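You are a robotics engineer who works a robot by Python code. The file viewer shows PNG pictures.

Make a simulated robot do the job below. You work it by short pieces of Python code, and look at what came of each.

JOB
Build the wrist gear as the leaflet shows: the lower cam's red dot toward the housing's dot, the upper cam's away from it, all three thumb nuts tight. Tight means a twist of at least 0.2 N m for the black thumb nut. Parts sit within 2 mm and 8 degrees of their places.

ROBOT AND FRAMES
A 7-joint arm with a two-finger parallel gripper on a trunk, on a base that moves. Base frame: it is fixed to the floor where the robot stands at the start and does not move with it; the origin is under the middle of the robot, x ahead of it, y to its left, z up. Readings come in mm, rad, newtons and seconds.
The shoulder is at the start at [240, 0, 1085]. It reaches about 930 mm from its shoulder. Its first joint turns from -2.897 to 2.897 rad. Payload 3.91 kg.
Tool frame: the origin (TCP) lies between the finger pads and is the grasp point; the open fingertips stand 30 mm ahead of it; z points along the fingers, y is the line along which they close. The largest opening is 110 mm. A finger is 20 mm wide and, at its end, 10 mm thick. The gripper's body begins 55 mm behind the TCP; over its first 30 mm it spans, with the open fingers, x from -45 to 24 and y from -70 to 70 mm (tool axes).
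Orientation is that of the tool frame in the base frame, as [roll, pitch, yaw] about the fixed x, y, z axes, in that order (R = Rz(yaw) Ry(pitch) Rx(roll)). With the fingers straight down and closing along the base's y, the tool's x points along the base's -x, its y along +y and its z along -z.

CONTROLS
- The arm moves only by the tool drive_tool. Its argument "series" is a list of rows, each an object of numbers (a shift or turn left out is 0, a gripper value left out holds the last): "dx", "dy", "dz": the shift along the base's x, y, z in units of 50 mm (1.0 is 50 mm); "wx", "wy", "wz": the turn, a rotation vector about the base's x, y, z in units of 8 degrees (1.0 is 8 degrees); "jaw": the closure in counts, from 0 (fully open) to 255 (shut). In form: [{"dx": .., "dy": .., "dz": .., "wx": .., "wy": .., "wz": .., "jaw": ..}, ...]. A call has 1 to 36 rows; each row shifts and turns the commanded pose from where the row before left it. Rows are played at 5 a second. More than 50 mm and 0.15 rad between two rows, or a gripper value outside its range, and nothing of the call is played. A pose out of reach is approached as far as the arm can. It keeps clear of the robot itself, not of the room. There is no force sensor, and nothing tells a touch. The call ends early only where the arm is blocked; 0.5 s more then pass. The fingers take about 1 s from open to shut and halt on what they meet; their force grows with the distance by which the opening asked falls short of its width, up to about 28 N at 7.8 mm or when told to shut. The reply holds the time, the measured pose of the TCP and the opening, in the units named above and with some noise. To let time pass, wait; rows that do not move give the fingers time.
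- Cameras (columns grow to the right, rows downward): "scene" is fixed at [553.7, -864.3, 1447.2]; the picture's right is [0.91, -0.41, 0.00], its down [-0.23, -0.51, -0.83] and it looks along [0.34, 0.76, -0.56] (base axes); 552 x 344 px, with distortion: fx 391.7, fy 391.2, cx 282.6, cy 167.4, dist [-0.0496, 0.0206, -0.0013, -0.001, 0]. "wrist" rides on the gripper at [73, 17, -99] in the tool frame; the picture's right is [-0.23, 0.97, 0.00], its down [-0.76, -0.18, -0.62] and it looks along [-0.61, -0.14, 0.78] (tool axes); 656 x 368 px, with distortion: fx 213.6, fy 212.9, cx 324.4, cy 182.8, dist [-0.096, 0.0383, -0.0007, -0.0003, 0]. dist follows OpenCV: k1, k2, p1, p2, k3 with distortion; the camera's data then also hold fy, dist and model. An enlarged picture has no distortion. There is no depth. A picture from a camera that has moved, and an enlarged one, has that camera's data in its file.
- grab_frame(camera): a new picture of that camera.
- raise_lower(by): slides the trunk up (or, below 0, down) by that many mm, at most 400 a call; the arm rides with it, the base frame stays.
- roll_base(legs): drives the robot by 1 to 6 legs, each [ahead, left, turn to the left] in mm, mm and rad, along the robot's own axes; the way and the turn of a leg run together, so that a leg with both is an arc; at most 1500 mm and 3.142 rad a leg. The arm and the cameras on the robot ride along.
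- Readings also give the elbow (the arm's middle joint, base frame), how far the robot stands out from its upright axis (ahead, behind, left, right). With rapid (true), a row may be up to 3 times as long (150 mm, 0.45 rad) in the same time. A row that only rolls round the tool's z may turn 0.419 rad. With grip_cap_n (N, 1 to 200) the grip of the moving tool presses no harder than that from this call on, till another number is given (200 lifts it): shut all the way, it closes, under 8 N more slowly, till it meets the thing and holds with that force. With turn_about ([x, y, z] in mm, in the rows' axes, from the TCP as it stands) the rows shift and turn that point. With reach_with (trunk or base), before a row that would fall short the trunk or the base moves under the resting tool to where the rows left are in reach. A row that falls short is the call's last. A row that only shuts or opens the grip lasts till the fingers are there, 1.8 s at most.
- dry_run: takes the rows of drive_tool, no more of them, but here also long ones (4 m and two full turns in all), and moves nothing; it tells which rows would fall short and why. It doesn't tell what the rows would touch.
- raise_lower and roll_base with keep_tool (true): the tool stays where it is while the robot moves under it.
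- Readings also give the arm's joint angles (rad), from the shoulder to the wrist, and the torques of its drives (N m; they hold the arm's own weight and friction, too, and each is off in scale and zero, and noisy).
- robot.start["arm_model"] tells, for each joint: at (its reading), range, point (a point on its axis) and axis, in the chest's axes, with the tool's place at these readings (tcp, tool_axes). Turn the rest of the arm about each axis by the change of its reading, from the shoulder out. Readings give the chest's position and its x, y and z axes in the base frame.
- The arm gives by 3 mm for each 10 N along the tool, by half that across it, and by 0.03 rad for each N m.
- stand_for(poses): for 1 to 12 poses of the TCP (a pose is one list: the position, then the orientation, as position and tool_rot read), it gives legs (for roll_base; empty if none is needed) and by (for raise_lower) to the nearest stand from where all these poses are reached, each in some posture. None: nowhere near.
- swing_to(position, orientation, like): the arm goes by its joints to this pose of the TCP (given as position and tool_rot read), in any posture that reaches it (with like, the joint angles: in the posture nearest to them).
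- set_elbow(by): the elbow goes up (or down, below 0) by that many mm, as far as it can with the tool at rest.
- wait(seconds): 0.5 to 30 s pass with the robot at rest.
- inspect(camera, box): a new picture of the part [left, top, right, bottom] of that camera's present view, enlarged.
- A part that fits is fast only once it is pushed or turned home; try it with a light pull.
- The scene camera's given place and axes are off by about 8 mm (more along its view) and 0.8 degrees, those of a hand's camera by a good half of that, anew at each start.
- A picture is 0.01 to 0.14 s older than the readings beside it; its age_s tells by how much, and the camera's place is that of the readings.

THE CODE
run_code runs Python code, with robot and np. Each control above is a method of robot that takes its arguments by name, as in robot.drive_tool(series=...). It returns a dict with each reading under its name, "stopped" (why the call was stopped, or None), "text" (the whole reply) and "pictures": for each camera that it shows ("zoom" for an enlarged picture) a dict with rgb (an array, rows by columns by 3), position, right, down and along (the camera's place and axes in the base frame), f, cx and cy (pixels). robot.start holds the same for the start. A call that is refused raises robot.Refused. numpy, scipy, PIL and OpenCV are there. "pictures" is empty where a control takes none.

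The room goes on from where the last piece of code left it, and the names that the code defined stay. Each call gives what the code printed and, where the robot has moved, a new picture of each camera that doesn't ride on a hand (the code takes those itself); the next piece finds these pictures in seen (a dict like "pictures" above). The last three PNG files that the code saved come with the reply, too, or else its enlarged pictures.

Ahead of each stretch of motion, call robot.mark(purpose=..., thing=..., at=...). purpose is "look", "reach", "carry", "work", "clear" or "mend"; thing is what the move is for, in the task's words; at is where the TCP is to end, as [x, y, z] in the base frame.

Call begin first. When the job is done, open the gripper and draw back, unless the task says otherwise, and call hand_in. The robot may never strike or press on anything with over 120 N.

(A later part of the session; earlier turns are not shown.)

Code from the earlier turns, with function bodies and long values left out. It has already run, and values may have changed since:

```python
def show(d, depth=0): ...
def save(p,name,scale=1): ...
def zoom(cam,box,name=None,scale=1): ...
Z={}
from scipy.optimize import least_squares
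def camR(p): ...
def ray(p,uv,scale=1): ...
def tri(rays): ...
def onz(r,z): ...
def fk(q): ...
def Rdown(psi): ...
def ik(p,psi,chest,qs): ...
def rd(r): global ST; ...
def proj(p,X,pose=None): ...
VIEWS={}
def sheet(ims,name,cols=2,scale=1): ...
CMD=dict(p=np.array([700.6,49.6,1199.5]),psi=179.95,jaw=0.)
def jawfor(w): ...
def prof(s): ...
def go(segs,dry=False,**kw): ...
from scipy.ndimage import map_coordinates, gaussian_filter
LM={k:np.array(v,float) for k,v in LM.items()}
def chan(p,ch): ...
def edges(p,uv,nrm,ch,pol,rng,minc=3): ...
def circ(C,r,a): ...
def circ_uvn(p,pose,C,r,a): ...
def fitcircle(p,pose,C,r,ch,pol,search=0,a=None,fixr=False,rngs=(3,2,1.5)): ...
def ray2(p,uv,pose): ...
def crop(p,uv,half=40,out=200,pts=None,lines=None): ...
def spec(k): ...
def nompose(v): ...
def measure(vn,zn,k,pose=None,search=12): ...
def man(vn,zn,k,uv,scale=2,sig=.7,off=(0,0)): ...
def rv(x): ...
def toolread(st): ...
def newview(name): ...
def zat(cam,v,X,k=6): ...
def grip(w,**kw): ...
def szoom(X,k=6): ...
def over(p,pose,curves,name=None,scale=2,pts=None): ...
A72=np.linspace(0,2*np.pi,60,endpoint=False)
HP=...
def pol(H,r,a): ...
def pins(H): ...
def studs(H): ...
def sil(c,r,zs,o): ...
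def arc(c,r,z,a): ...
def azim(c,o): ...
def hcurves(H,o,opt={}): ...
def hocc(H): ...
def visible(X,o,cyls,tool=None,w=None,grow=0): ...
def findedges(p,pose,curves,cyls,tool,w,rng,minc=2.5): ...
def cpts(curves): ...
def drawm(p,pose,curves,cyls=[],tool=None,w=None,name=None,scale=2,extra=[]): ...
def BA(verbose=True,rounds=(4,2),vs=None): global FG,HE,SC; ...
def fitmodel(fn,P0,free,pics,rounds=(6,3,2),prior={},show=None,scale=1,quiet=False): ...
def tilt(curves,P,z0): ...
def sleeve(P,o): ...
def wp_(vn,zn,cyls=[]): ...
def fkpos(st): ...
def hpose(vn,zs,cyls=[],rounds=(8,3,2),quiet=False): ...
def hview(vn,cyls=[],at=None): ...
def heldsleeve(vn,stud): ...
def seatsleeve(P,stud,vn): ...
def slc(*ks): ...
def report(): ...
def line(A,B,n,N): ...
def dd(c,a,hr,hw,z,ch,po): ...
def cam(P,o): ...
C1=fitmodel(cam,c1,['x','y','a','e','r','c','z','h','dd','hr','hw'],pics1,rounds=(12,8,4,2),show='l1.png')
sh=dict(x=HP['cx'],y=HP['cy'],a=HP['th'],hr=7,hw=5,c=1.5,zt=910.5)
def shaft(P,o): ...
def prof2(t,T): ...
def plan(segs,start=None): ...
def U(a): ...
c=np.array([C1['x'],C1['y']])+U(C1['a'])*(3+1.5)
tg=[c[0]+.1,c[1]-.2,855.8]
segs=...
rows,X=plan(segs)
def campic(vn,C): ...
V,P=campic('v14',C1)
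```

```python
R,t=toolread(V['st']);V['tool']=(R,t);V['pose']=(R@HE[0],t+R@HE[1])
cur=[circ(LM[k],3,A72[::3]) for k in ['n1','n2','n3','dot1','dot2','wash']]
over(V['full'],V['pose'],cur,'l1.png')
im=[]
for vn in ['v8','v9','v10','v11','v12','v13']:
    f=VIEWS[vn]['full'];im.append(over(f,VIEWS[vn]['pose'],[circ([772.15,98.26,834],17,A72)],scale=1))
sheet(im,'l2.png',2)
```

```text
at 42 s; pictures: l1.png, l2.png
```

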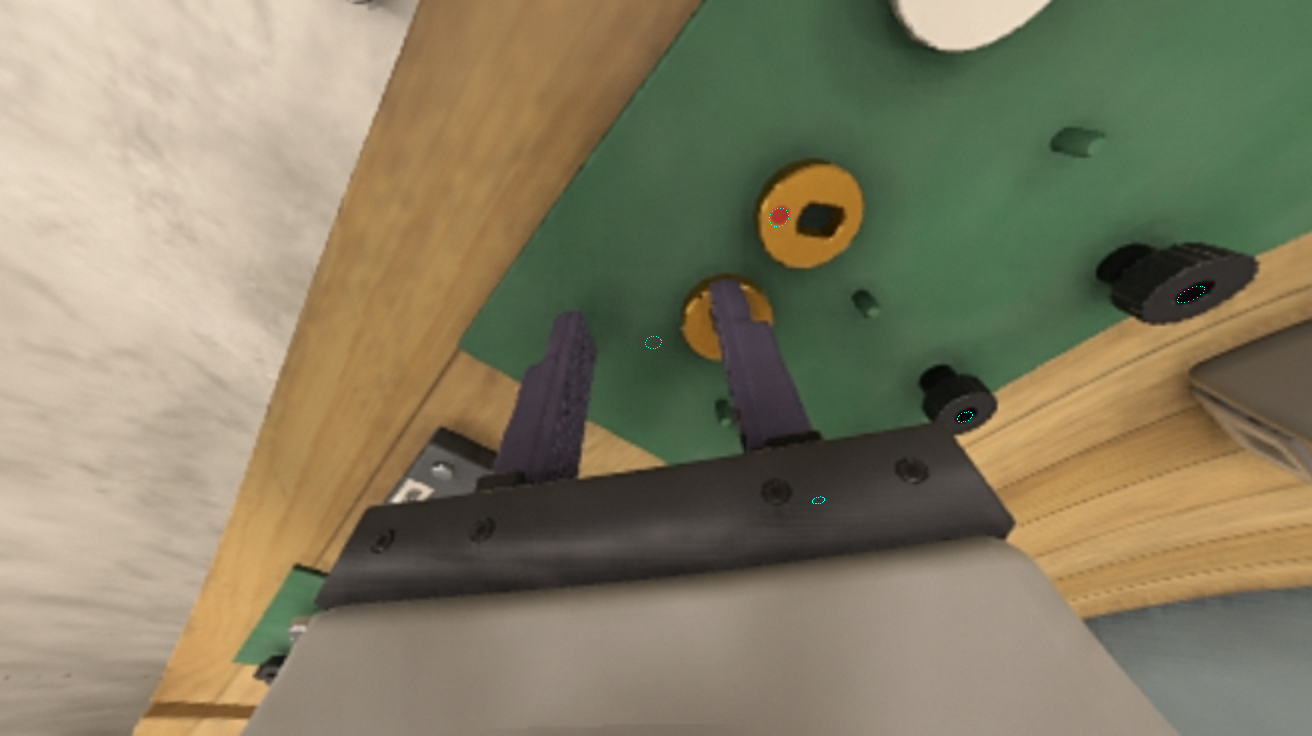

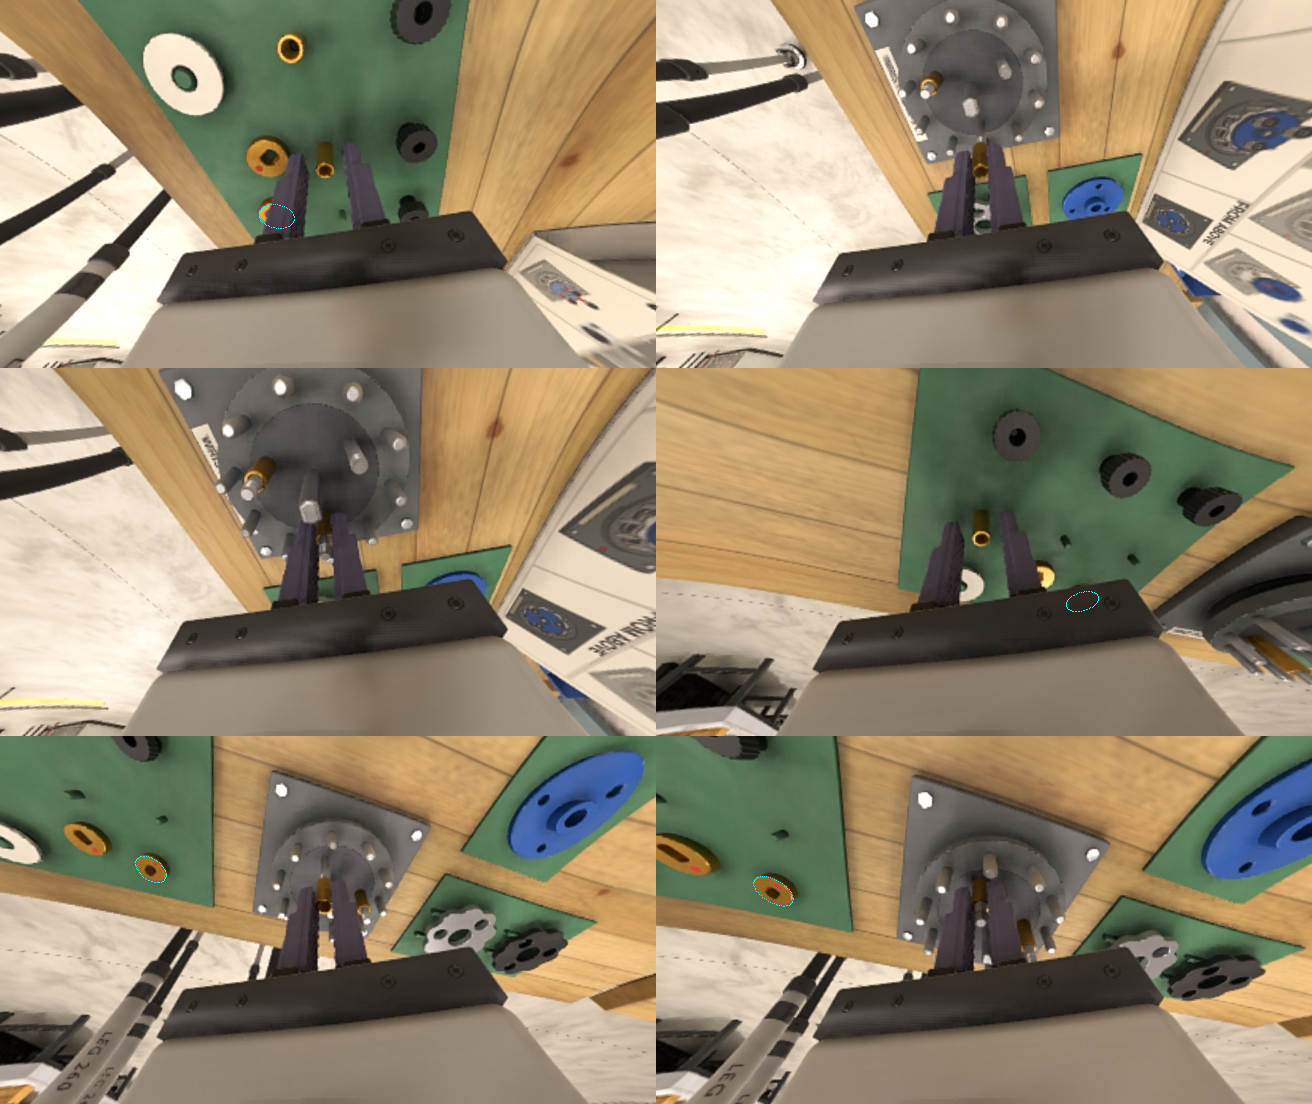

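```python
def ringonly(P,o): return cam(P,o)[1:4]
g=onz(ray2(V['z']['held'],(528,190),V['pose']),833.8);print(g)
Q=fitmodel(ringonly,dict(C1,x=g[0],y=g[1],e=0),['x','y'],[wp_('v14','held')],rounds=(12,6,3,2))
c=np.array([Q['x'],Q['y']])+U(C1['a'])*1.5
robot.mark(purpose='mend',thing='lower cam',at=[c[0],c[1],855.8])
go([dict(p=[None,None,873],T=0.6),dict(p=[c[0]+.1,c[1]-.2,None],T=0.8,ov=0.1)])
h=np.array([Q['x'],Q['y']])-3*U(C1['a'])
V,P=campic('v15',dict(C1,x=h[0],y=h[1]))
```

```text
[790.77 122.45 833.8 ]
x=790.98(0.03) y=121.65(0.04) [(29, 0.36)]
t 43.3 pos [790.5, 121.7, 872.7] rot [-3.14, -0.002, 2.791] yaw 159.91 w 45.7 stop None
  q [0.658, 1.595, -1.597, 2.246, -1.566, 1.536, -1.204] tau [0.27, 13.08, 8.08, 0.69, -0.11, -0.1, 0.03] elbow [763.1, -235.9, 1090.2] chest [357.6, -46.0, 1083.6]
  rows 7 cmd [792.49 120.94 873.   160.21 148.36] meas-cmd [-1.99  0.76 -0.3 ]
x=787.00(0.07) y=123.70(0.06) a=-18.92(0.22) z=827.43(0.15) [(95, 0.43)]
hole in tool [ 5.3   0.77 45.48] centre [ 2.3   0.83 45.48] angle -178.83662803476838
at 43 s; pictures: scene, l1.png
```

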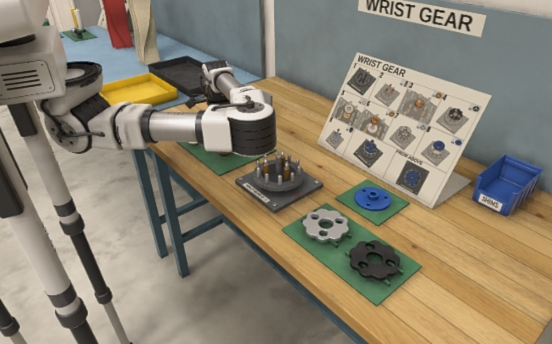

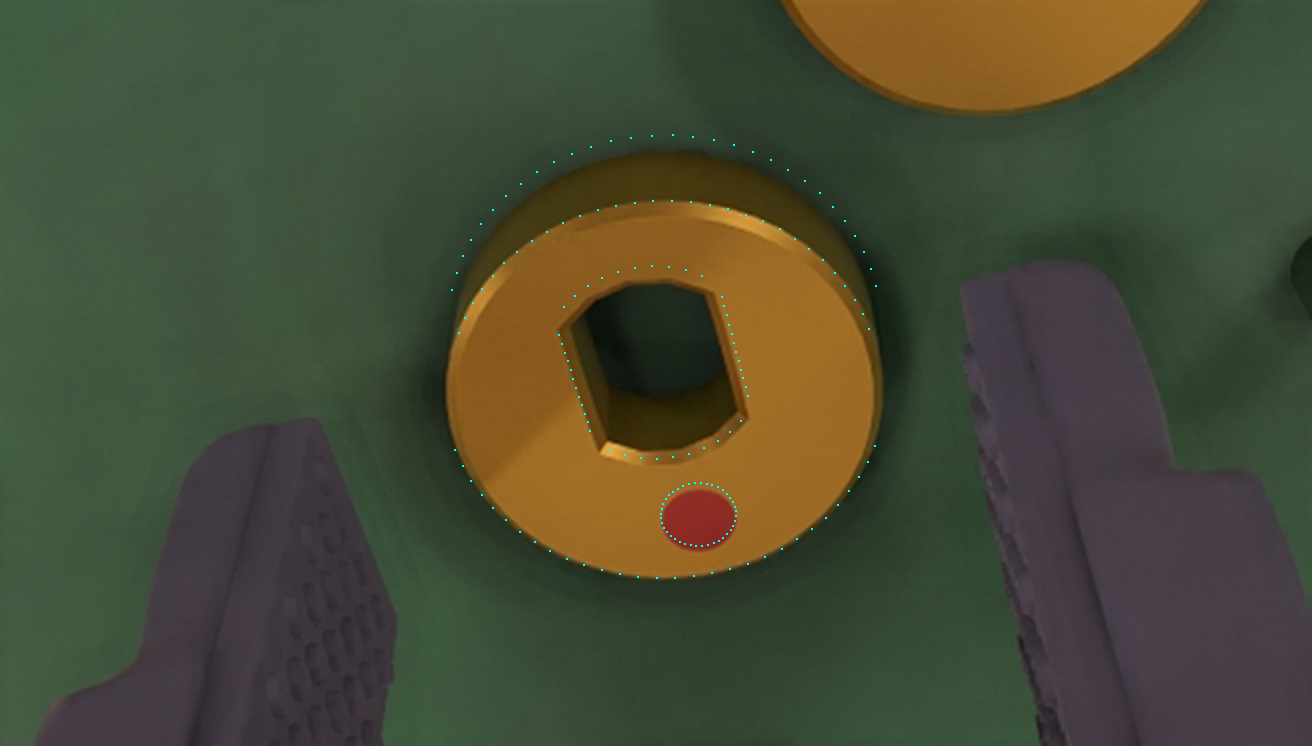

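```python
def lpose(vn,ks,show=None):
    """refine the view's pose on unmoved round landmarks"""
    v=VIEWS[vn];O=[];ims=[]
    for k in ks:
        u=proj(v['full'],LM[k],v['pose'])[0]
        if not(12<u[0]<644 and 12<u[1]<260):continue
        p=v['z'][k]=zat('wrist',v,LM[k]);r,ch,po=spec(k);o=fitcircle(p,v['pose'],LM[k],r,ch,po,25)
        if o and o['n']>60 and o['mad']<.3:O.append((p,LM[k],o['uv']));print(k,(o['C']-LM[k])[:2],end=' ')
    R0,t0=v['tool']
    def pose(x): R=rv(x[3:]/1e3)@R0;t=t0+x[:3];return (R@HE[0],t+R@HE[1]),(R,t)
    s=least_squares(lambda x:np.r_[np.concatenate([(proj(p,X,pose(x)[0])[0]-uv)/.7 for p,X,uv in O]),x[:3]/1.,x[3:]/1.5],np.zeros(6))
    v['pose'],v['tool']=pose(s.x);print('\n',vn,'tool',v['tool'][1],'-cmd',v['tool'][1]-v['st']['cmd'][:3],'res',s.fun[:-6].round(1))
def coarse(fn,P,pic,span=3,step=.4,angs=(0,)):
    p,pose,cy,tool,w=pic;best=(-1e9,None)
    for da in angs:
        Q=dict(P);
        if 'a' in Q:Q['a']+=da
        cv=fn(Q,pose[1]);vis=visible(cpts(cv),pose[1],cy,tool,w);g=np.arange(-span,span+1e-6,step);D=np.array([[a,b,0] for a in g for b in g]);sc=np.zeros(len(D));k=0
        for X,T,N,ch,po in cv:
            m=vis[k:k+len(X)];k+=len(X)
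            if not m.any():continue
            X,T,N=X[m],T[m],N[m];uv=proj(p,X,pose);t=proj(p,X+.05*T,pose)-uv;t/=np.linalg.norm(t,axis=1)[:,None];n=np.c_[t[:,1],-t[:,0]];n*=np.sign(((proj(p,X+.05*N,pose)-uv)*n).sum(1))[:,None]
            A=proj(p,(X[None]+D[:,None]).reshape(-1,3),pose).reshape(len(D),-1,2);I=chan(p,ch);f=lambda Q_:map_coordinates(I,[Q_[...,1],Q_[...,0]],order=1,mode='nearest')
            gr=f(A+2*n)-f(A-2*n);gr=gr*po if po else np.abs(gr);sc+=(np.sign(gr)*np.sqrt(np.abs(gr))).sum(1)
        if sc.max()>best[0]:d=D[sc.argmax()];best=(sc.max(),dict(Q,x=Q['x']+d[0],y=Q['y']+d[1]))
    return best[1]
def camfit(vn,C,free=['x','y','a'],extra=[],show='l1.png',scale=1):
    V=VIEWS[vn];P=coarse(cam,C,wp_(vn,'held'),angs=(-4,-2,0,2,4))
    P=fitmodel(cam,P,free,[wp_(vn,'held')]+extra,rounds=(4,2.5,2),show=show,scale=scale)
    R,t=V['tool'];print('hole in tool',R.T@(np.array([P['x'],P['y'],P['z']])-t),'centre',R.T@(np.r_[np.array([P['x'],P['y']])+3*U(P['a']),P['z']]-t),'angle',P['a']-np.degrees(np.arctan2(R[1,0],R[0,0])))
    return P
lpose('v15',['dot2','n2','n3','n1'])
P=camfit('v15',dict(C1,x=h[0],y=h[1]))
```

```text
dot2 [ 0.1  -0.09] n2 [-0.36  0.01] n3 [-0.2  -0.12] 
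 v15 tool [791.62 121.26 873.15] -cmd [-0.87  0.32  0.15] res [ 0.1 -0.5  0.3  0.8 -0.4 -0.1]
x=789.31(0.02) y=122.20(0.02) a=-18.67(0.12) [(143, 0.17)]
hole in tool [ 2.43  0.18 48.94] centre [-0.57  0.26 48.94] angle -178.51140430349787
at 43 s; pictures: l1.png
```

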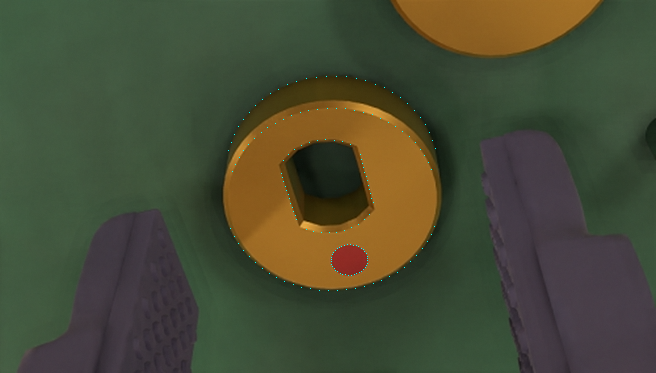

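```python
R,t=V['tool'];c=np.array([P['x'],P['y']])+U(P['a'])*4.5;d=c-t[:2]
robot.mark(purpose='reach',thing='lower cam',at=[c[0],c[1],855.8])
go([dict(d=[d[0],d[1],0],psi=CMD['psi']+1.4,T=0.4),dict(d=[0,0,855.7-t[2]],T=0.8,ov=0.4)])
if abs(ST['position'][2]-855.7)<2.5:
    grip(0)
    V=newview('v16');lpose('v16',['dot2','n2','n3','n1']);V['z']['held']=zat('wrist',V,[*c,830],5)
    P16=camfit('v16',P)
```

```text
t 44.4 pos [794.5, 121.2, 855.9] rot [-3.14, -0.001, 2.821] yaw 161.63 w 45.7 stop None
  q [0.66, 1.578, -1.639, 2.239, -1.607, 1.515, -1.241] tau [0.5, 12.97, 8.19, 0.87, -0.07, -0.1, -0.05] elbow [762.6, -239.0, 1083.2] chest [357.6, -46.0, 1083.6]
  rows 4 cmd [794.45 120.44 855.55 161.61 148.36] meas-cmd [0.05 0.76 0.35]
t 45.4 pos [794.5, 121.1, 855.9] rot [3.141, 0.001, 2.819] yaw 161.52 w 33.1 stop None
  q [0.66, 1.578, -1.639, 2.239, -1.607, 1.515, -1.241] tau [0.25, 13.22, 8.35, 1.05, -0.03, -0.03, -0.05] elbow [762.6, -239.0, 1083.2] chest [357.6, -46.0, 1083.6]
dot2 [-0.23 -0.11] n3 [-0.33 -0.15] 
 v16 tool [794.67 120.77 855.73] -cmd [0.22 0.32 0.17] res [ 0. -0. -0.  0.]
x=789.36(0.02) y=122.75(0.02) a=-18.65(0.11) [(112, 0.19)]
hole in tool [ 5.69  0.17 31.52] centre [ 2.69  0.16 31.52] angle -180.15346880847886
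at 45 s; pictures: scene, l1.png
```

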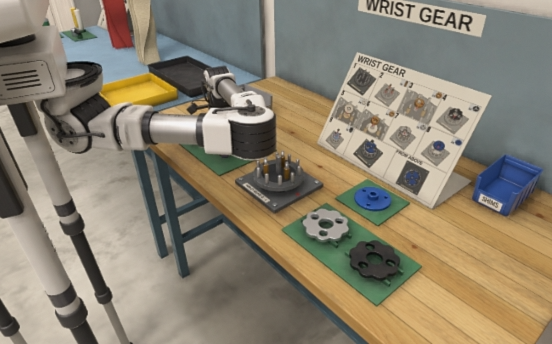

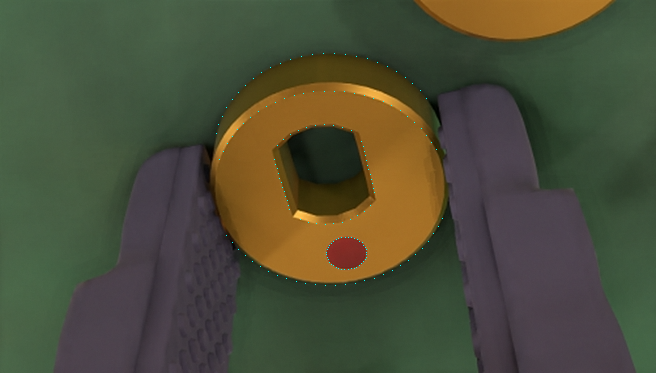

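```python
def intool(V,P): R,t=V['tool'];return R.T@(np.array([P['x'],P['y'],P['z']])-t),P.get('a',0)-np.degrees(np.arctan2(R[1,0],R[0,0]))
def fromtool(V,P,it):
    R,t=V['tool'];X=R@it[0]+t;Q=dict(P,x=X[0],y=X[1],z=X[2])
    if 'a' in P:Q['a']=(it[1]+np.degrees(np.arctan2(R[1,0],R[0,0]))+180)%360-180
    return Q
IT=intool(V,P16)
robot.mark(purpose='carry',thing='lower cam',at=[881.9,-93.9,891])
go([dict(p=[None,None,960],T=1.0),dict(p=[881.9,-93.95,None],psi=106.75,ov=0.6),dict(p=[None,None,946],T=0.6,ov=0.3)])
HC=np.array([HP['cx'],HP['cy']]);ALLSL=slc('sA','sB','sC')
V=hview('v17',ALLSL+[(*(HC+3*U(-73.6)),17.5,913,925)]);V['z']['held']=zat('wrist',V,[*HC,917],5);S=szoom([*HC,910])
Q=fromtool(V,P16,IT);print('pred',{k:round(Q[k],2) for k in 'xyza'})
P=camfit('v17',Q,['x','y','z','a','tx','ty'],[(S,SC,[],V['tool'],33)])
print('to go',HC-[P['x'],P['y']],HP['th']-P['a'])
```

```text
t 49.0 pos [881.5, -92.6, 948.0] rot [3.139, -0.003, 1.858] yaw 106.46 w 33.1 stop None
  q [1.147, 1.672, -1.449, 2.054, -1.421, 1.628, -0.942] tau [0.52, 14.93, 9.07, -0.1, -0.03, -0.13, -0.04] elbow [634.6, -357.3, 1126.1] chest [356.8, -46.6, 1085.1]
  rows 15 cmd [881.9  -93.95 946.   106.75 255.  ] meas-cmd [-0.4   1.35  2.  ]
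v17 tool [882.27 -92.52 946.64] -cmd [0.37 1.43 0.64] yaw 106.88 tilt [0.58 2.23] n 313 mad 0.22 sd [0.05 0.05 0.06 0.62 0.57 0.3 ]
pred {'x': np.float64(880.8), 'y': np.float64(-86.95), 'z': np.float64(915.13), 'a': np.float64(-73.27)}
x=880.83(0.03) y=-87.41(0.04) z=914.55(0.04) a=-73.18(0.11) tx=-2.71(3.37) ty=8.18(2.49) [(133, 0.24), (76, 0.2)]
hole in tool [ 5.25  0.07 32.1 ] centre [ 2.25  0.07 32.09] angle -180.06018884410753
to go [-0.21 -0.14] -0.4432338724477063
at 49 s; pictures: scene, l1.png
```

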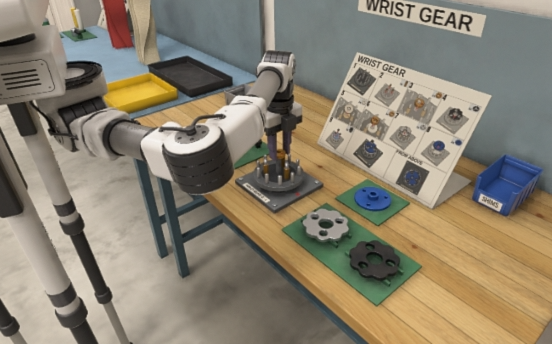

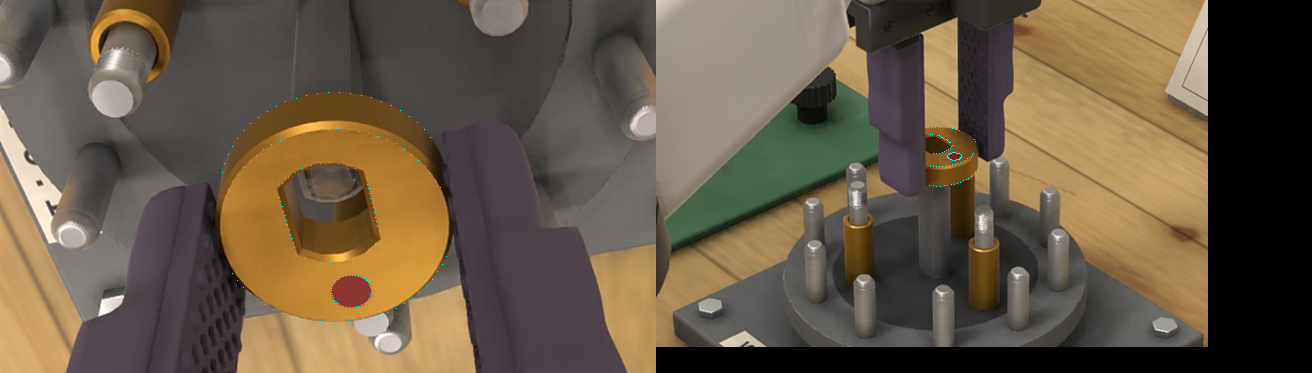

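```python
dz=859.7-P['z']-1.0;IT=intool(V,P);P17=P
go([dict(d=[-.2,-.15,0],psi=CMD['psi']-.4,T=0.4),dict(d=[0,0,-14],T=0.9,ov=0.4),dict(d=[0,0,dz+14],T=1.3,ov=0.35)])
V=hview('v18',ALLSL+[(*(HC+3*U(-73.6)),17.5,859,870)]);V['z']['held']=zat('wrist',V,[*HC,868],5);S=szoom([*HC,880])
Q=fromtool(V,P17,IT);print('pred',{k:round(Q[k],2) for k in 'xyza'})
OC=hocc(HP)[:14]+ALLSL
P=camfit('v18',Q,['x','y','z','a'],[(S,SC,OC,V['tool'],33)])
```

```text
t 51.1 pos [882.1, -94.2, 892.3] rot [3.139, -0.003, 1.858] yaw 106.46 w 33.1 stop None
  q [1.148, 1.593, -1.553, 2.07, -1.541, 1.573, -0.937] tau [0.09, 14.1, 7.61, 0.32, -0.09, -0.12, -0.09] elbow [637.1, -360.9, 1092.9] chest [356.4, -45.8, 1086.7]
  rows 10 cmd [881.7  -94.1  890.15 106.35 255.  ] meas-cmd [ 0.4  -0.1   2.15]
v18 tool [882.25 -92.89 892.1 ] -cmd [0.55 1.21 1.95] yaw 106.46 tilt [-0.57  3.53] n 225 mad 0.26 sd [0.01 0.02 0.04 0.6  0.44 0.27]
pred {'x': np.float64(880.82), 'y': np.float64(-87.73), 'z': np.float64(860.02), 'a': np.float64(-73.6)}
x=880.77(0.02) y=-87.66(0.02) z=860.12(0.04) a=-73.57(0.26) [(77, 0.16), (58, 0.19)]
hole in tool [ 5.33  0.04 32.01] centre [ 2.33  0.04 32.  ] angle -180.0307569434269
at 51 s; pictures: scene, l1.png
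```

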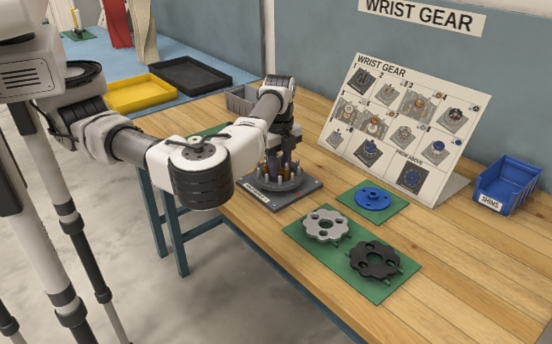

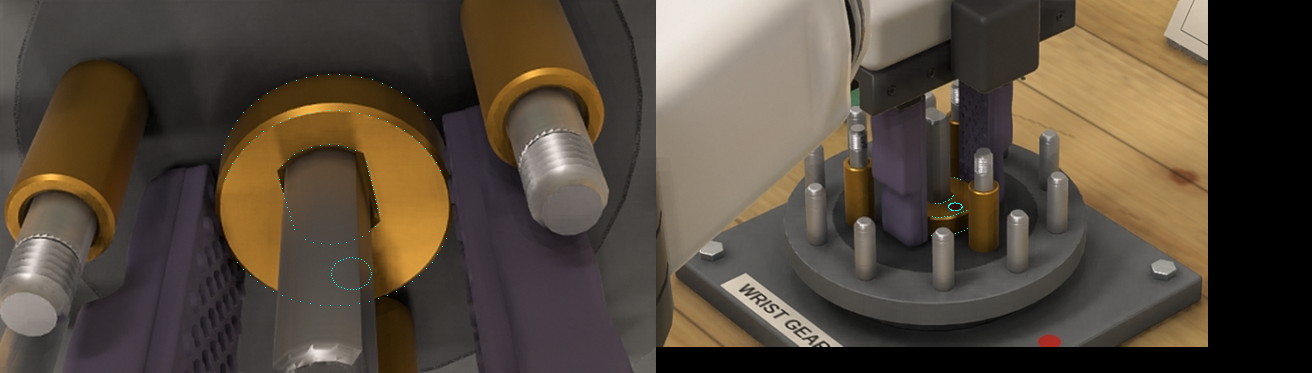

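```python
def outline(P,t,extra=0):
    R,e=P['R'],P['e'];X=np.c_[R*np.cos(t)-e*np.cos(10*t),R*np.sin(t)-e*np.sin(10*t)]
    T=np.c_[-R*np.sin(t)+10*e*np.sin(10*t),R*np.cos(t)-10*e*np.cos(10*t)];T/=np.linalg.norm(T,axis=1)[:,None];N=np.c_[T[:,1],-T[:,0]]
    X=X-(P['off']+extra)*N;a=np.radians(P['a']+P['va']);M=np.array([[np.cos(a),np.sin(a)],[-np.sin(a),np.cos(a)]])
    return X@M+[P['x'],P['y']],T@M,N@M
def z3(X,z): return np.c_[X,np.full(len(X),z)]
TT=np.linspace(0,2*np.pi,271)[:-1]
def mkdisc(P0,ch,po):
    """a is the direction of a small hole; the far and near halves are fixed from the first guess"""
    memo={}
    def fn(P,o):
        key=tuple(np.round(o))
        if key not in memo:
            X,T,N=outline(P0,TT);d=o[:2]-X;d/=np.linalg.norm(d,axis=1)[:,None];f=(N*d).sum(1);c=np.array([P0['x'],P0['y']]);rad=((X-c)*d).sum(1)/50
            memo[key]=((f<-.2)&(rad<.1),(f>.3)&(rad>.1))
        far,near=memo[key];zt=P['z']+P['h'];C=[]
        X,T,N=outline(P,TT[far],.3);C.append((z3(X,zt-.3),z3(T,0),z3(N,0),ch,po))
        X,T,N=outline(P,TT[near],0);C.append((z3(X,P['z']+.6),z3(T,0),z3(N,0),ch,po))
        c=np.array([P['x'],P['y']])
        for cc,r in [(c,P['rc'])]+[(c+P['Rh']*U(P['a']+120*k),P['rh']) for k in range(3)]:
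            C.append(arc(cc,r,zt-.3,azim(cc,o)+np.linspace(-1.1,1.1,int(r*1.5) if 0 else 20))+('L',0))
            C.append(arc(cc,r+.45,zt,azim(cc,o)+np.pi+np.linspace(-1.1,1.1,20))+('L',0))
        return tilt(C,P,P['z'])
    return fn
SB=szoom([950,-426,838],5.5);SG=szoom([910,-292,838],6)
def gp(p,uv,z,pose=None,s=2): return onz(ray2(p,(np.array(uv)+.5)/s-.5,pose or SC),z)
cb=gp(Z['black'],(528,305),841.8);hb=gp(Z['black'],(393,388),841.8);cg=gp(Z['grey'],(524,324),841.8);hg=gp(Z['grey'],(495,440),841.8)
ang=lambda d:np.degrees(np.arctan2(d[1],d[0]))
print(cb,hb-cb,cg,hg-cg)
db=dict(x=cb[0],y=cb[1],z=832,h=9.8,a=ang(hb-cb),va=0,R=55,e=3,off=4.9,rc=17.7,rh=10.1,Rh=33,tx=0,ty=0)
dg=dict(db,x=cg[0],y=cg[1],a=ang(hg-cg),va=20)
DB=fitmodel(mkdisc(db,'G',1),db,['x','y','z','h','a','off','rc','rh','Rh','e'],[(SB,SC,[],None,None),wp_('v1','discs')],rounds=(5,3,2),show='l1.png')
DG=fitmodel(mkdisc(dg,'R',-1),dg,['x','y','z','h','a','off','rc','rh','Rh','e'],[(SG,SC,[],None,None),wp_('v1','discs'),wp_('v5','house')],rounds=(5,3,2),show='l2.png')
```

```text
[ 946.36 -431.79  841.8 ] [-32.29  -6.4    0.  ] [ 907.34 -296.96  841.8 ] [-20.68 -25.99   0.  ]
x=945.75(0.03) y=-432.93(0.02) z=834.21(0.06) h=8.47(0.07) a=-168.61(0.04) off=4.60(0.04) rc=16.93(0.05) rh=9.53(0.03) Rh=32.97(0.04) e=2.93(0.03) [(354, 0.24), (303, 0.28)]
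x=906.36(0.03) y=-298.66(0.02) z=834.04(0.05) h=8.65(0.06) a=-128.58(0.04) off=4.64(0.04) rc=16.91(0.04) rh=9.54(0.03) Rh=32.98(0.04) e=2.92(0.03) [(364, 0.22), (191, 0.22), (221, 0.2)]
at 51 s; pictures: l1.png, l2.png
```

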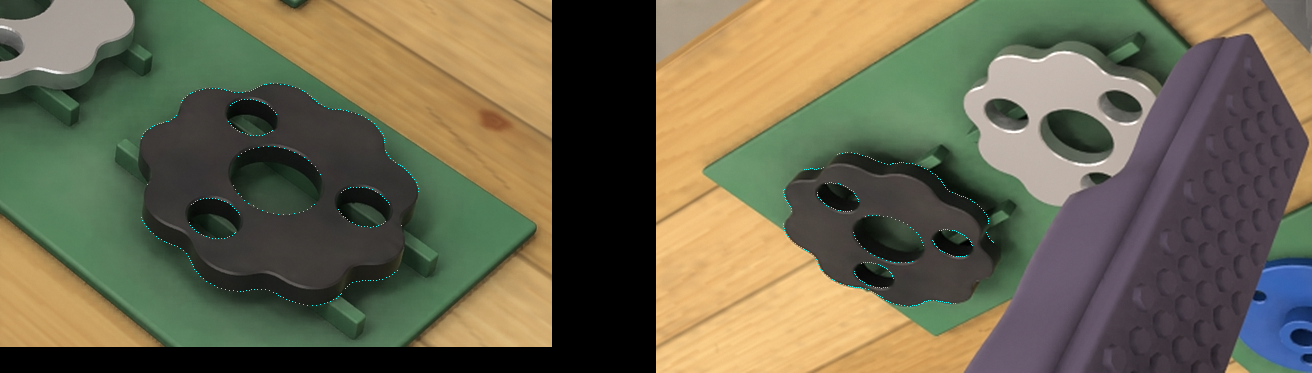

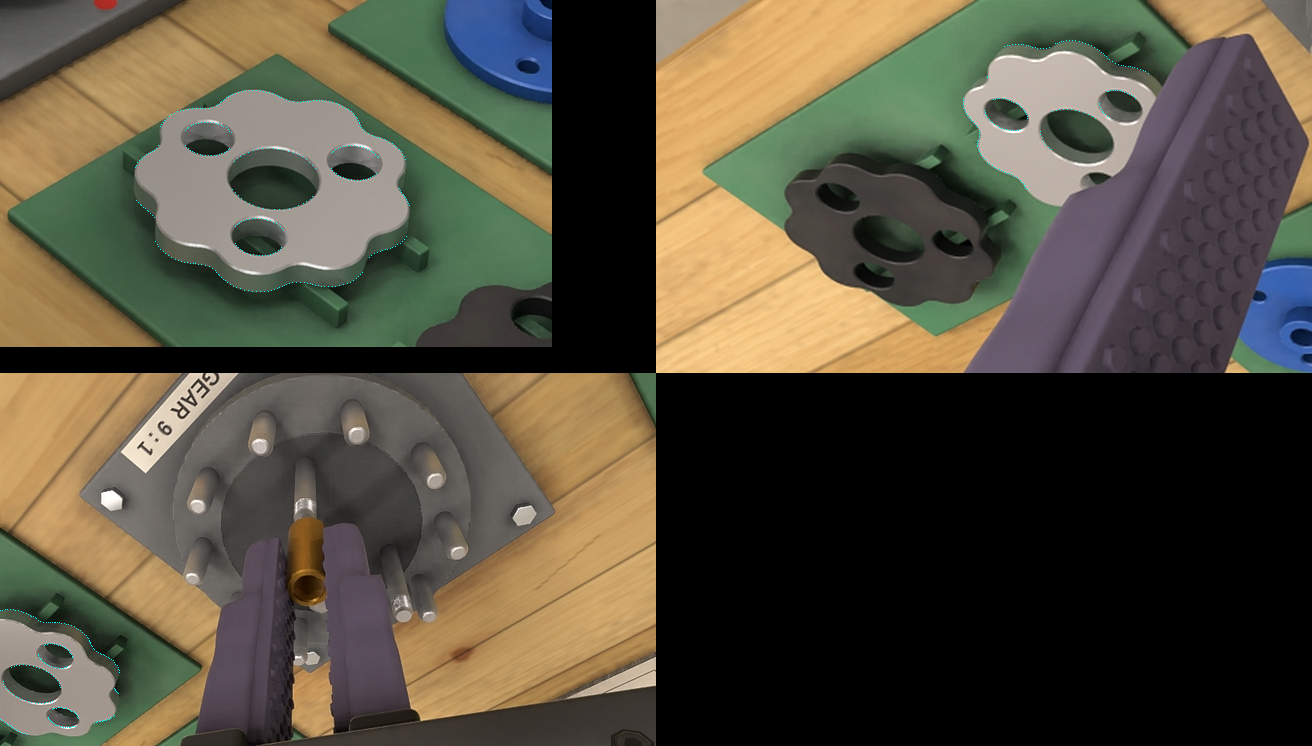

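```python
def gripgeo(va,ecc,phi,lat):
    """housing frame (0 deg = its dot); phi: closing axis; lat: TCP's side shift from the disc's centre"""
    X,_,_=outline(dict(R=55,e=3,off=4.7,a=0,va=va,x=0,y=0),np.linspace(0,2*np.pi,7200));u=U(phi);v=U(phi+90);a=X@u;l=X@v-lat;m=np.abs(l)<=10;out=[];faces=[]
    for s in(1,-1):
        k=m&(a*s>0);d=(a*s)[k];ll=l[k];i=d.argmax();faces.append(d[i]);out.append((round(ll[i]+lat,1),round(d[i]-d[ll.argmin()],2),round(d[i]-d[ll.argmax()],2)))
    cl=[]
    for s,f in zip((1,-1),faces):
        q=np.array([55*U(36*i)-[ecc,0] for i in range(10)]);pa=(q@u)*s;pl=q@v-lat
        cl.append(np.min(np.hypot(np.maximum(np.maximum(f-.5-pa,pa-f-16),0),np.maximum(np.abs(pl)-10,0)))-4.5)
    return sum(faces),(faces[0]-faces[1])/2,out,np.round(cl,2)
for phi in [16,17,18,19,20,21,22]:
    for lat in [0,1,2,3]: print(phi,lat,*[np.round(x,2).tolist() for x in gripgeo(0,3,phi,lat)])
for phi,lat in[(90,3),(54,2.4)]:print(phi,lat,*[np.round(x,2).tolist() for x in gripgeo(0,3,phi,lat)])
```

```text
16 0 105.04 0.69 [[2.6, 6.06, 1.84], [10.0, 2.8, 0.0]] [0.62, 1.49]
16 1 105.05 0.68 [[2.6, 5.16, 2.45], [10.4, 3.2, 0.01]] [1.49, 0.49]
16 2 105.05 0.68 [[2.6, 4.22, 3.15], [10.4, 3.62, 0.08]] [2.39, -0.51]
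16 3 105.05 0.68 [[2.6, 3.37, 3.97], [10.4, 4.03, 0.22]] [3.2, -1.51]
17 0 104.86 0.82 [[2.0, 5.52, 2.23], [10.0, 2.1, 0.0]] [1.52, 2.46]
17 1 104.9 0.8 [[2.0, 4.56, 2.88], [11.0, 2.51, 0.0]] [2.4, 1.46]
17 2 104.9 0.8 [[2.0, 3.66, 3.68], [11.0, 2.92, 0.03]] [3.19, 0.46]
17 3 104.9 0.8 [[2.0, 2.87, 4.63], [11.0, 3.36, 0.12]] [2.32, -0.54]
18 0 104.64 0.96 [[1.3, 4.9, 2.65], [10.0, 1.4, 0.0]] [2.42, 1.57]
18 1 104.71 0.92 [[1.3, 3.96, 3.4], [11.0, 1.81, 0.0]] [3.18, 2.42]
18 2 104.73 0.91 [[1.3, 3.13, 4.28], [11.7, 2.22, 0.0]] [2.29, 1.42]
18 3 104.73 0.91 [[1.3, 2.41, 5.31], [11.7, 2.66, 0.05]] [1.44, 0.42]
19 0 104.36 1.11 [[0.6, 4.28, 3.13], [10.0, 0.71, 0.0]] [3.18, 0.6]
19 1 104.48 1.05 [[0.6, 3.4, 3.96], [11.0, 1.1, 0.0]] [2.27, 1.6]
19 2 104.54 1.03 [[0.6, 2.65, 4.95], [12.0, 1.5, 0.0]] [1.4, 2.38]
19 3 104.54 1.02 [[0.6, 2.02, 6.05], [12.3, 1.94, 0.02]] [0.57, 1.38]
20 0 104.03 1.28 [[0.0, 3.67, 3.67], [-10.0, 0.0, 0.0]] [2.27, -0.37]
20 1 104.2 1.2 [[0.0, 2.88, 4.6], [11.0, 0.4, 0.0]] [1.37, 0.63]
20 2 104.29 1.15 [[0.0, 2.2, 5.65], [12.0, 0.81, 0.0]] [0.51, 1.63]
20 3 104.32 1.14 [[0.0, 1.66, 6.7], [12.9, 1.21, 0.0]] [-0.29, 2.34]
21 0 104.36 1.11 [[-0.6, 3.12, 4.25], [-10.0, 0.0, 0.7]] [1.36, -1.34]
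21 1 104.17 1.21 [[-0.6, 2.42, 5.26], [-9.0, 0.0, 0.3]] [0.47, -0.34]
21 2 104.0 1.29 [[-0.6, 1.83, 6.3], [12.0, 0.09, 0.0]] [-0.37, 0.66]
21 3 104.08 1.26 [[-0.6, 1.34, 7.21], [13.0, 0.51, 0.0]] [-1.12, 1.66]
22 0 104.64 0.96 [[-1.3, 2.65, 4.91], [-10.0, 0.0, 1.4]] [0.44, -2.32]
22 1 104.49 1.03 [[-1.3, 2.01, 5.89], [-9.0, 0.0, 1.01]] [-0.43, -1.32]
22 2 104.27 1.14 [[-1.3, 1.5, 6.8], [-8.0, 0.0, 0.6]] [-1.23, -0.32]
22 3 103.98 1.29 [[-1.3, 1.06, 7.51], [-7.0, 0.0, 0.2]] [-1.88, 0.68]
90 3 105.46 0.0 [[6.6, 5.81, 1.39], [6.6, 5.81, 1.39]] [2.5, 2.5]
54 2.4 105.27 0.46 [[3.9, 5.01, 2.5], [9.1, 4.95, 0.34]] [2.76, 2.47]
at 51 s; pictures: none, as the robot has not moved
```

```python
robot.mark(purpose='clear',thing='lower cam',at=[881.7,-94.1,955])
grip(43)
psi=DB['a']+300;c=np.array([DB['x'],DB['y']])+3*U(psi)
robot.mark(purpose='reach',thing='black disc',at=[c[0],c[1],865])
segs=[dict(p=[None,None,958],T=0.9),dict(p=[c[0],c[1]-.8,None],psi=psi+.1,w=110,ov=0.2),dict(p=[None,None,880],T=1.3,ov=0.9)]
go(segs,dry=True);go(segs)
def discpics(vn,P):
    V=VIEWS[vn];R,t=V['tool'];c=np.array([P['x'],P['y'],P['z']+5])
    for k,X in dict(d1=c+27*R[:,1]+20*R[:,0],d2=c-27*R[:,1]+20*R[:,0],d3=c-22*R[:,0]).items():V['z'][k]=zat('wrist',V,X,4)
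    return [wp_(vn,k) for k in('d1','d2','d3')]
V=newview('v19');S=szoom([DB['x'],DB['y'],845],5.5)
pics=discpics('v19',DB);Q=coarse(mkdisc(DB,'G',1),DB,pics[0],span=4)
P=fitmodel(mkdisc(Q,'G',1),Q,['x','y','a','z'],pics,rounds=(4,3,2));print(intool(V,P))
P2=fitmodel(mkdisc(DB,'G',1),DB,['x','y','a'],[(S,SC,[],V['tool'],110)],rounds=(4,3,2))
sheet([drawm(p,po,mkdisc(P,'G',1)(P,po[1]),cy,to,w,scale=1) for p,po,cy,to,w in pics]+[S],'l1.png')
```

```text
t 51.9 pos [882.1, -94.2, 891.8] rot [3.141, -0.001, 1.858] yaw 106.46 w 42.9 stop None
  q [1.147, 1.593, -1.555, 2.07, -1.541, 1.571, -0.937] tau [0.04, 14.2, 7.85, 0.56, 0.14, 0.11, -0.04] elbow [636.1, -362.9, 1092.6] chest [356.3, -45.7, 1086.6]
18 rows
every row is in reach
t 55.9 pos [944.2, -431.6, 880.0] rot [-3.137, -0.002, 2.288] yaw 131.09 w 108.8 stop None
  q [1.299, 1.534, -1.529, 1.265, -1.618, 1.604, -2.323] tau [0.32, 20.14, 8.66, 1.54, -0.08, -0.06, 0.0] elbow [588.1, -382.2, 1075.6] chest [356.9, -46.7, 1087.2]
  rows 18 cmd [ 943.77 -431.48  880.    131.49    0.  ] meas-cmd [ 0.43 -0.12  0.  ]
x=944.48(0.02) y=-434.44(0.02) a=-168.58(0.02) z=834.51(0.03) [(89, 0.37), (134, 0.32), (268, 0.29)]
(array([-2.66, -1.28, 45.49]), np.float64(-299.6711611919412))
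x=945.66(0.04) y=-432.97(0.04) a=-168.67(0.08) [(160, 0.17)]
at 56 s; pictures: scene, l1.png
```

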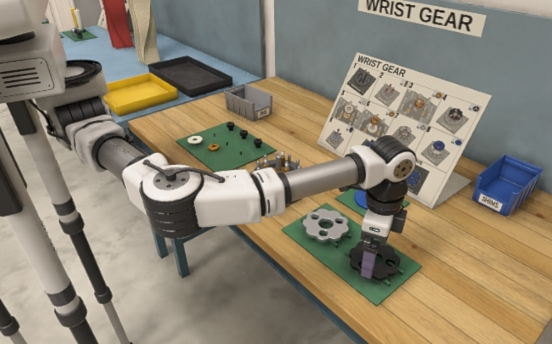

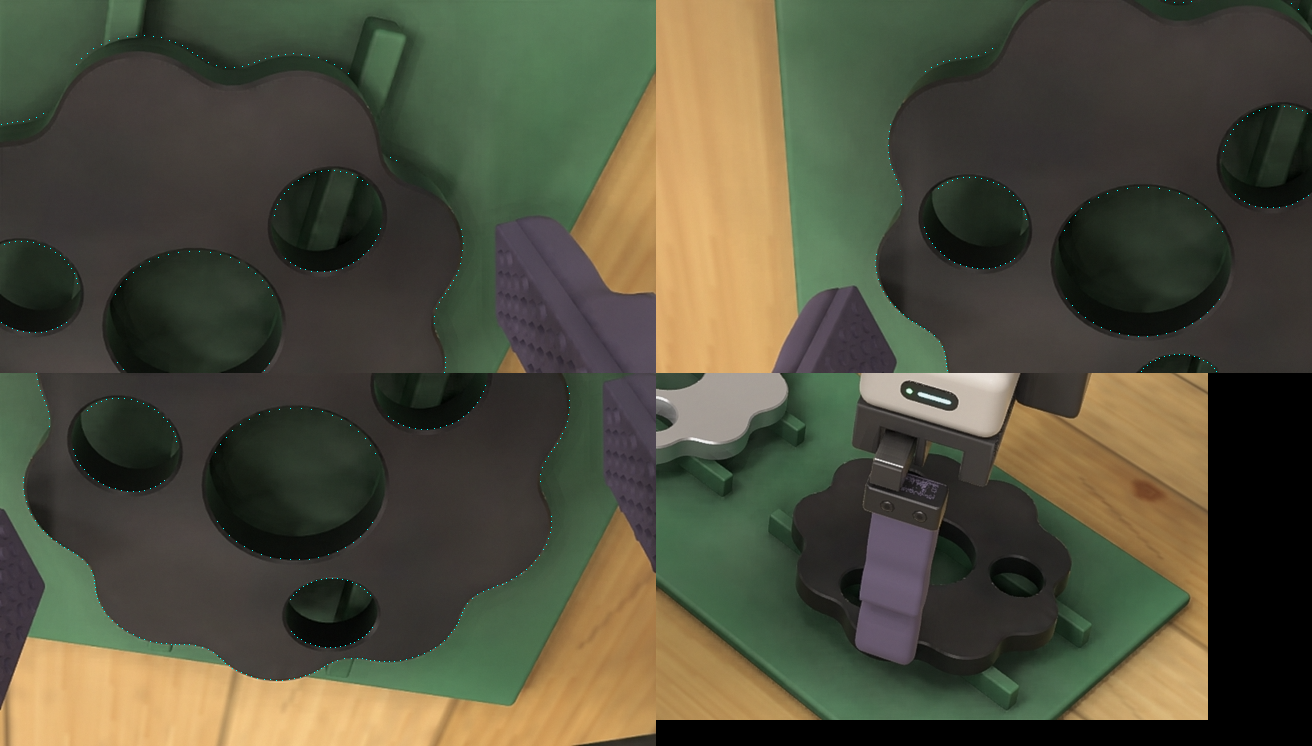

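```python
R,t=V['tool'];it=intool(V,P);d=R@(it[0]-[-3,0.1,it[0][2]]);print(d)
go([dict(d=[d[0],d[1],0],psi=CMD['psi']+.33,T=0.4),dict(d=[0,0,-(it[0][2]-30.7)],T=0.9,ov=0.3)])
def discfit(vn,P,ch,po,free=['x','y','a','z'],cy=[],S=None,Scy=[],show='l1.png',span=2):
    V=VIEWS[vn];pics=[(p,a,cy,b,c) for p,a,_,b,c in discpics(vn,P)]
    Q=coarse(mkdisc(P,ch,po),P,pics[2],span=span) if span else P
    if S is not None:pics.append((S,SC,Scy,V['tool'],V['st']['width']))
    fn=mkdisc(Q,ch,po);P=fitmodel(fn,Q,free,pics,rounds=(4,3,2),prior=dict(tx=30,ty=30));print('in tool',intool(V,P))
    if show:sheet([drawm(p,po_,fn(P,po_[1]),c_,to,w,scale=1) for p,po_,c_,to,w in pics],show)
    return P
V=newview('v20');P=discfit('v20',P,'G',1,show=None)
it=intool(V,P)
if abs(it[0][1])<1 and 29<it[0][2]<32.5:
    grip(0);V=newview('v21');P21=discfit('v21',P,'G',1,['x','y','a','z','tx','ty'])
```

```text
[-1.26 -0.65  0.01]
t 57.2 pos [943.5, -431.0, 866.8] rot [-3.138, -0.002, 2.297] yaw 131.61 w 108.8 stop None
  q [1.304, 1.518, -1.543, 1.271, -1.63, 1.587, -2.332] tau [0.29, 20.12, 8.69, 1.31, -0.05, -0.07, -0.03] elbow [585.5, -382.6, 1070.3] chest [356.9, -46.7, 1087.2]
  rows 5 cmd [ 942.51 -432.14  865.21  131.82    0.  ] meas-cmd [0.99 1.14 1.59]
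x=944.79(0.02) y=-434.54(0.03) a=-168.54(0.02) z=833.39(0.03) [(83, 0.72), (122, 0.29), (214, 0.27)]
in tool (array([-3.44, -0.27, 32.35]), np.float64(-300.15198012504845))
t 58.3 pos [943.4, -431.0, 866.7] rot [-3.138, -0.002, 2.297] yaw 131.61 w 104.2 stop None
  q [1.304, 1.518, -1.543, 1.271, -1.63, 1.587, -2.332] tau [0.64, 20.23, 8.79, 1.54, 0.02, -0.22, -0.02] elbow [585.5, -382.6, 1070.3] chest [356.9, -46.7, 1087.2]
x=945.00(0.02) y=-434.44(0.03) a=-168.67(0.03) z=833.71(0.04) tx=1.26(0.91) ty=3.74(0.75) [(83, 1.04), (115, 0.37), (203, 0.3)]
in tool (array([-3.53, -0.03, 31.99]), np.float64(-300.2736493615478))
at 58 s; pictures: scene, l1.png
```

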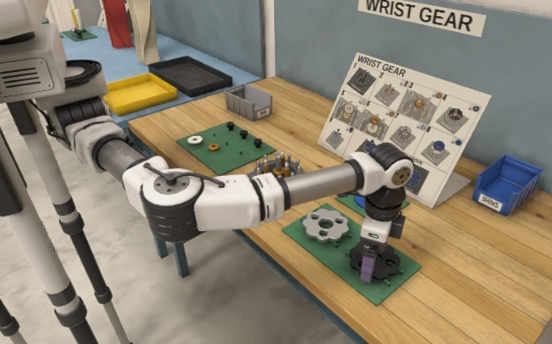

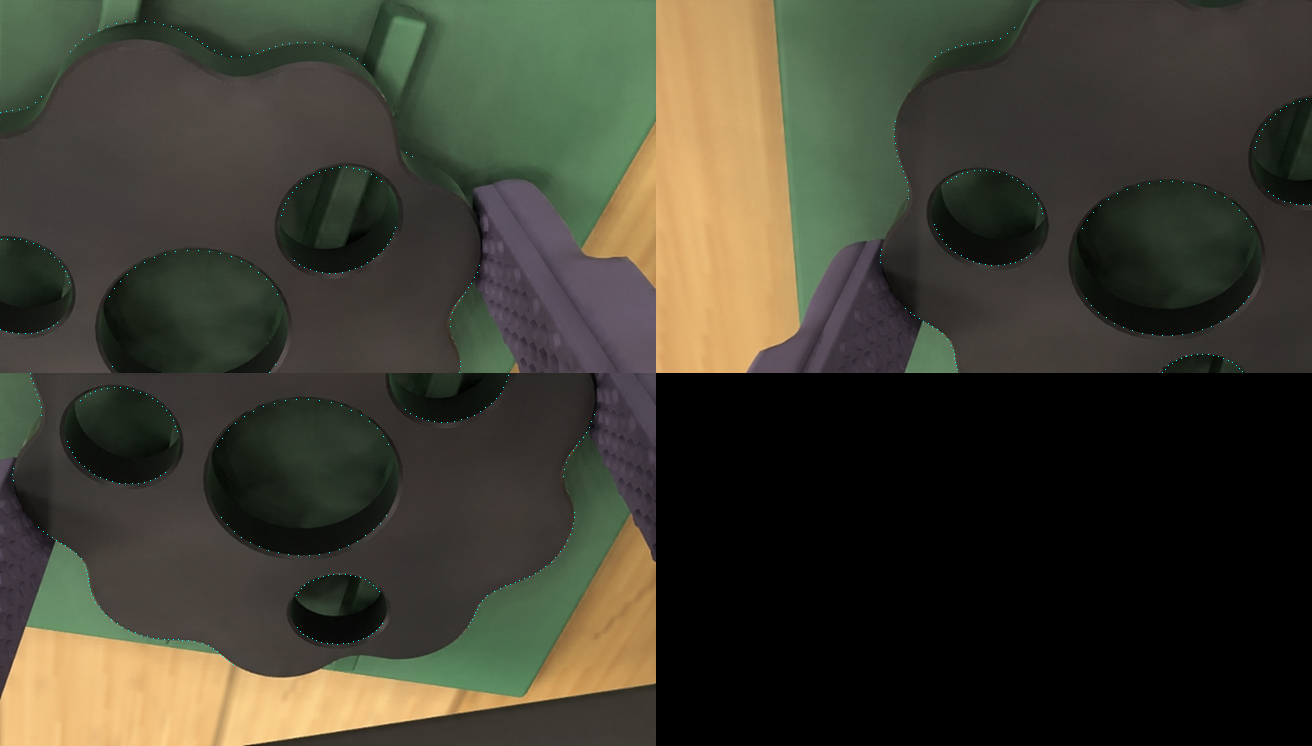

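```python
IT=intool(V,P21);TB=HC+3*U(HP['th'])
psi=HP['th']+180+.27;c=TB-IT[0][0]*U(psi)-IT[0][1]*U(psi-90)-[.4,1.2]
robot.mark(purpose='carry',thing='black disc',at=[c[0],c[1],891.5])
go([dict(p=[None,None,960],T=1.2),dict(p=[c[0],c[1],None],psi=psi-.05,ov=0.7,v=190),dict(p=[None,None,946],T=0.6,ov=0.2)])
def doc(P): return [(P['x'],P['y'],54,P['z']-.5,P['z']+P['h']+.5)]
CAM1=[(*TB,17.3,859,870)]
def hview2(vn,cyls):
    v=newview(vn);R,t=v['tool'];c=np.array([HP['cx'],HP['cy'],870.]);ex,ey=R[:,0],R[:,1]
    for k,X in dict(a=c+50*ex,b=c+45*ey+30*ex,c=c-45*ey+30*ex).items(): v['z'][k]=zat('wrist',v,X,4.5)
    return hpose(vn,['a','b','c'],cyls)
V=hview2('v22',ALLSL+CAM1+doc(dict(x=TB[0],y=TB[1],z=914.5,h=8.5)));S=szoom([*HC,900],5.5)
Q=fromtool(V,P21,IT);print('pred',{k:round(Q[k],2) for k in 'xyza'})
P=discfit('v22',Q,'L',0,['x','y','a','z','tx','ty','h'],S=S,span=0)
print('to go',TB-[P['x'],P['y']],HP['th']-P['a'])
```

```text
t 62.5 pos [880.4, -88.1, 946.2] rot [-3.14, -0.001, 1.862] yaw 106.68 w 104.2 stop None
  q [1.134, 1.679, -1.447, 2.059, -1.417, 1.628, -0.929] tau [-0.1, 15.13, 10.37, -0.76, -0.12, -0.02, 0.02] elbow [641.5, -355.6, 1123.4] chest [357.0, -45.9, 1081.4]
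  rows 18 cmd [880.09 -88.24 946.   106.6  255.  ] meas-cmd [0.31 0.14 0.2 ]
v22 tool [881.17 -87.21 946.07] -cmd [1.08 1.03 0.07] yaw 106.69 tilt [ 0.03 -0.11] n 252 mad 0.20 sd [0.07 0.06 0.09 0.76 0.86 0.43]
pred {'x': np.float64(882.15), 'y': np.float64(-90.6), 'z': np.float64(914.08), 'a': np.float64(166.42)}
x=882.20(0.01) y=-90.10(0.02) a=166.50(0.03) z=914.10(0.05) tx=-2.40(0.65) ty=0.92(0.55) h=8.97(0.06) [(79, 0.67), (131, 0.55), (218, 0.52), (297, 0.33)]
in tool (array([-3.06,  0.16, 31.97]), np.float64(59.811502627657376))
to go [-0.74 -0.33] -240.1232668785156
at 63 s; pictures: scene, l1.png
```

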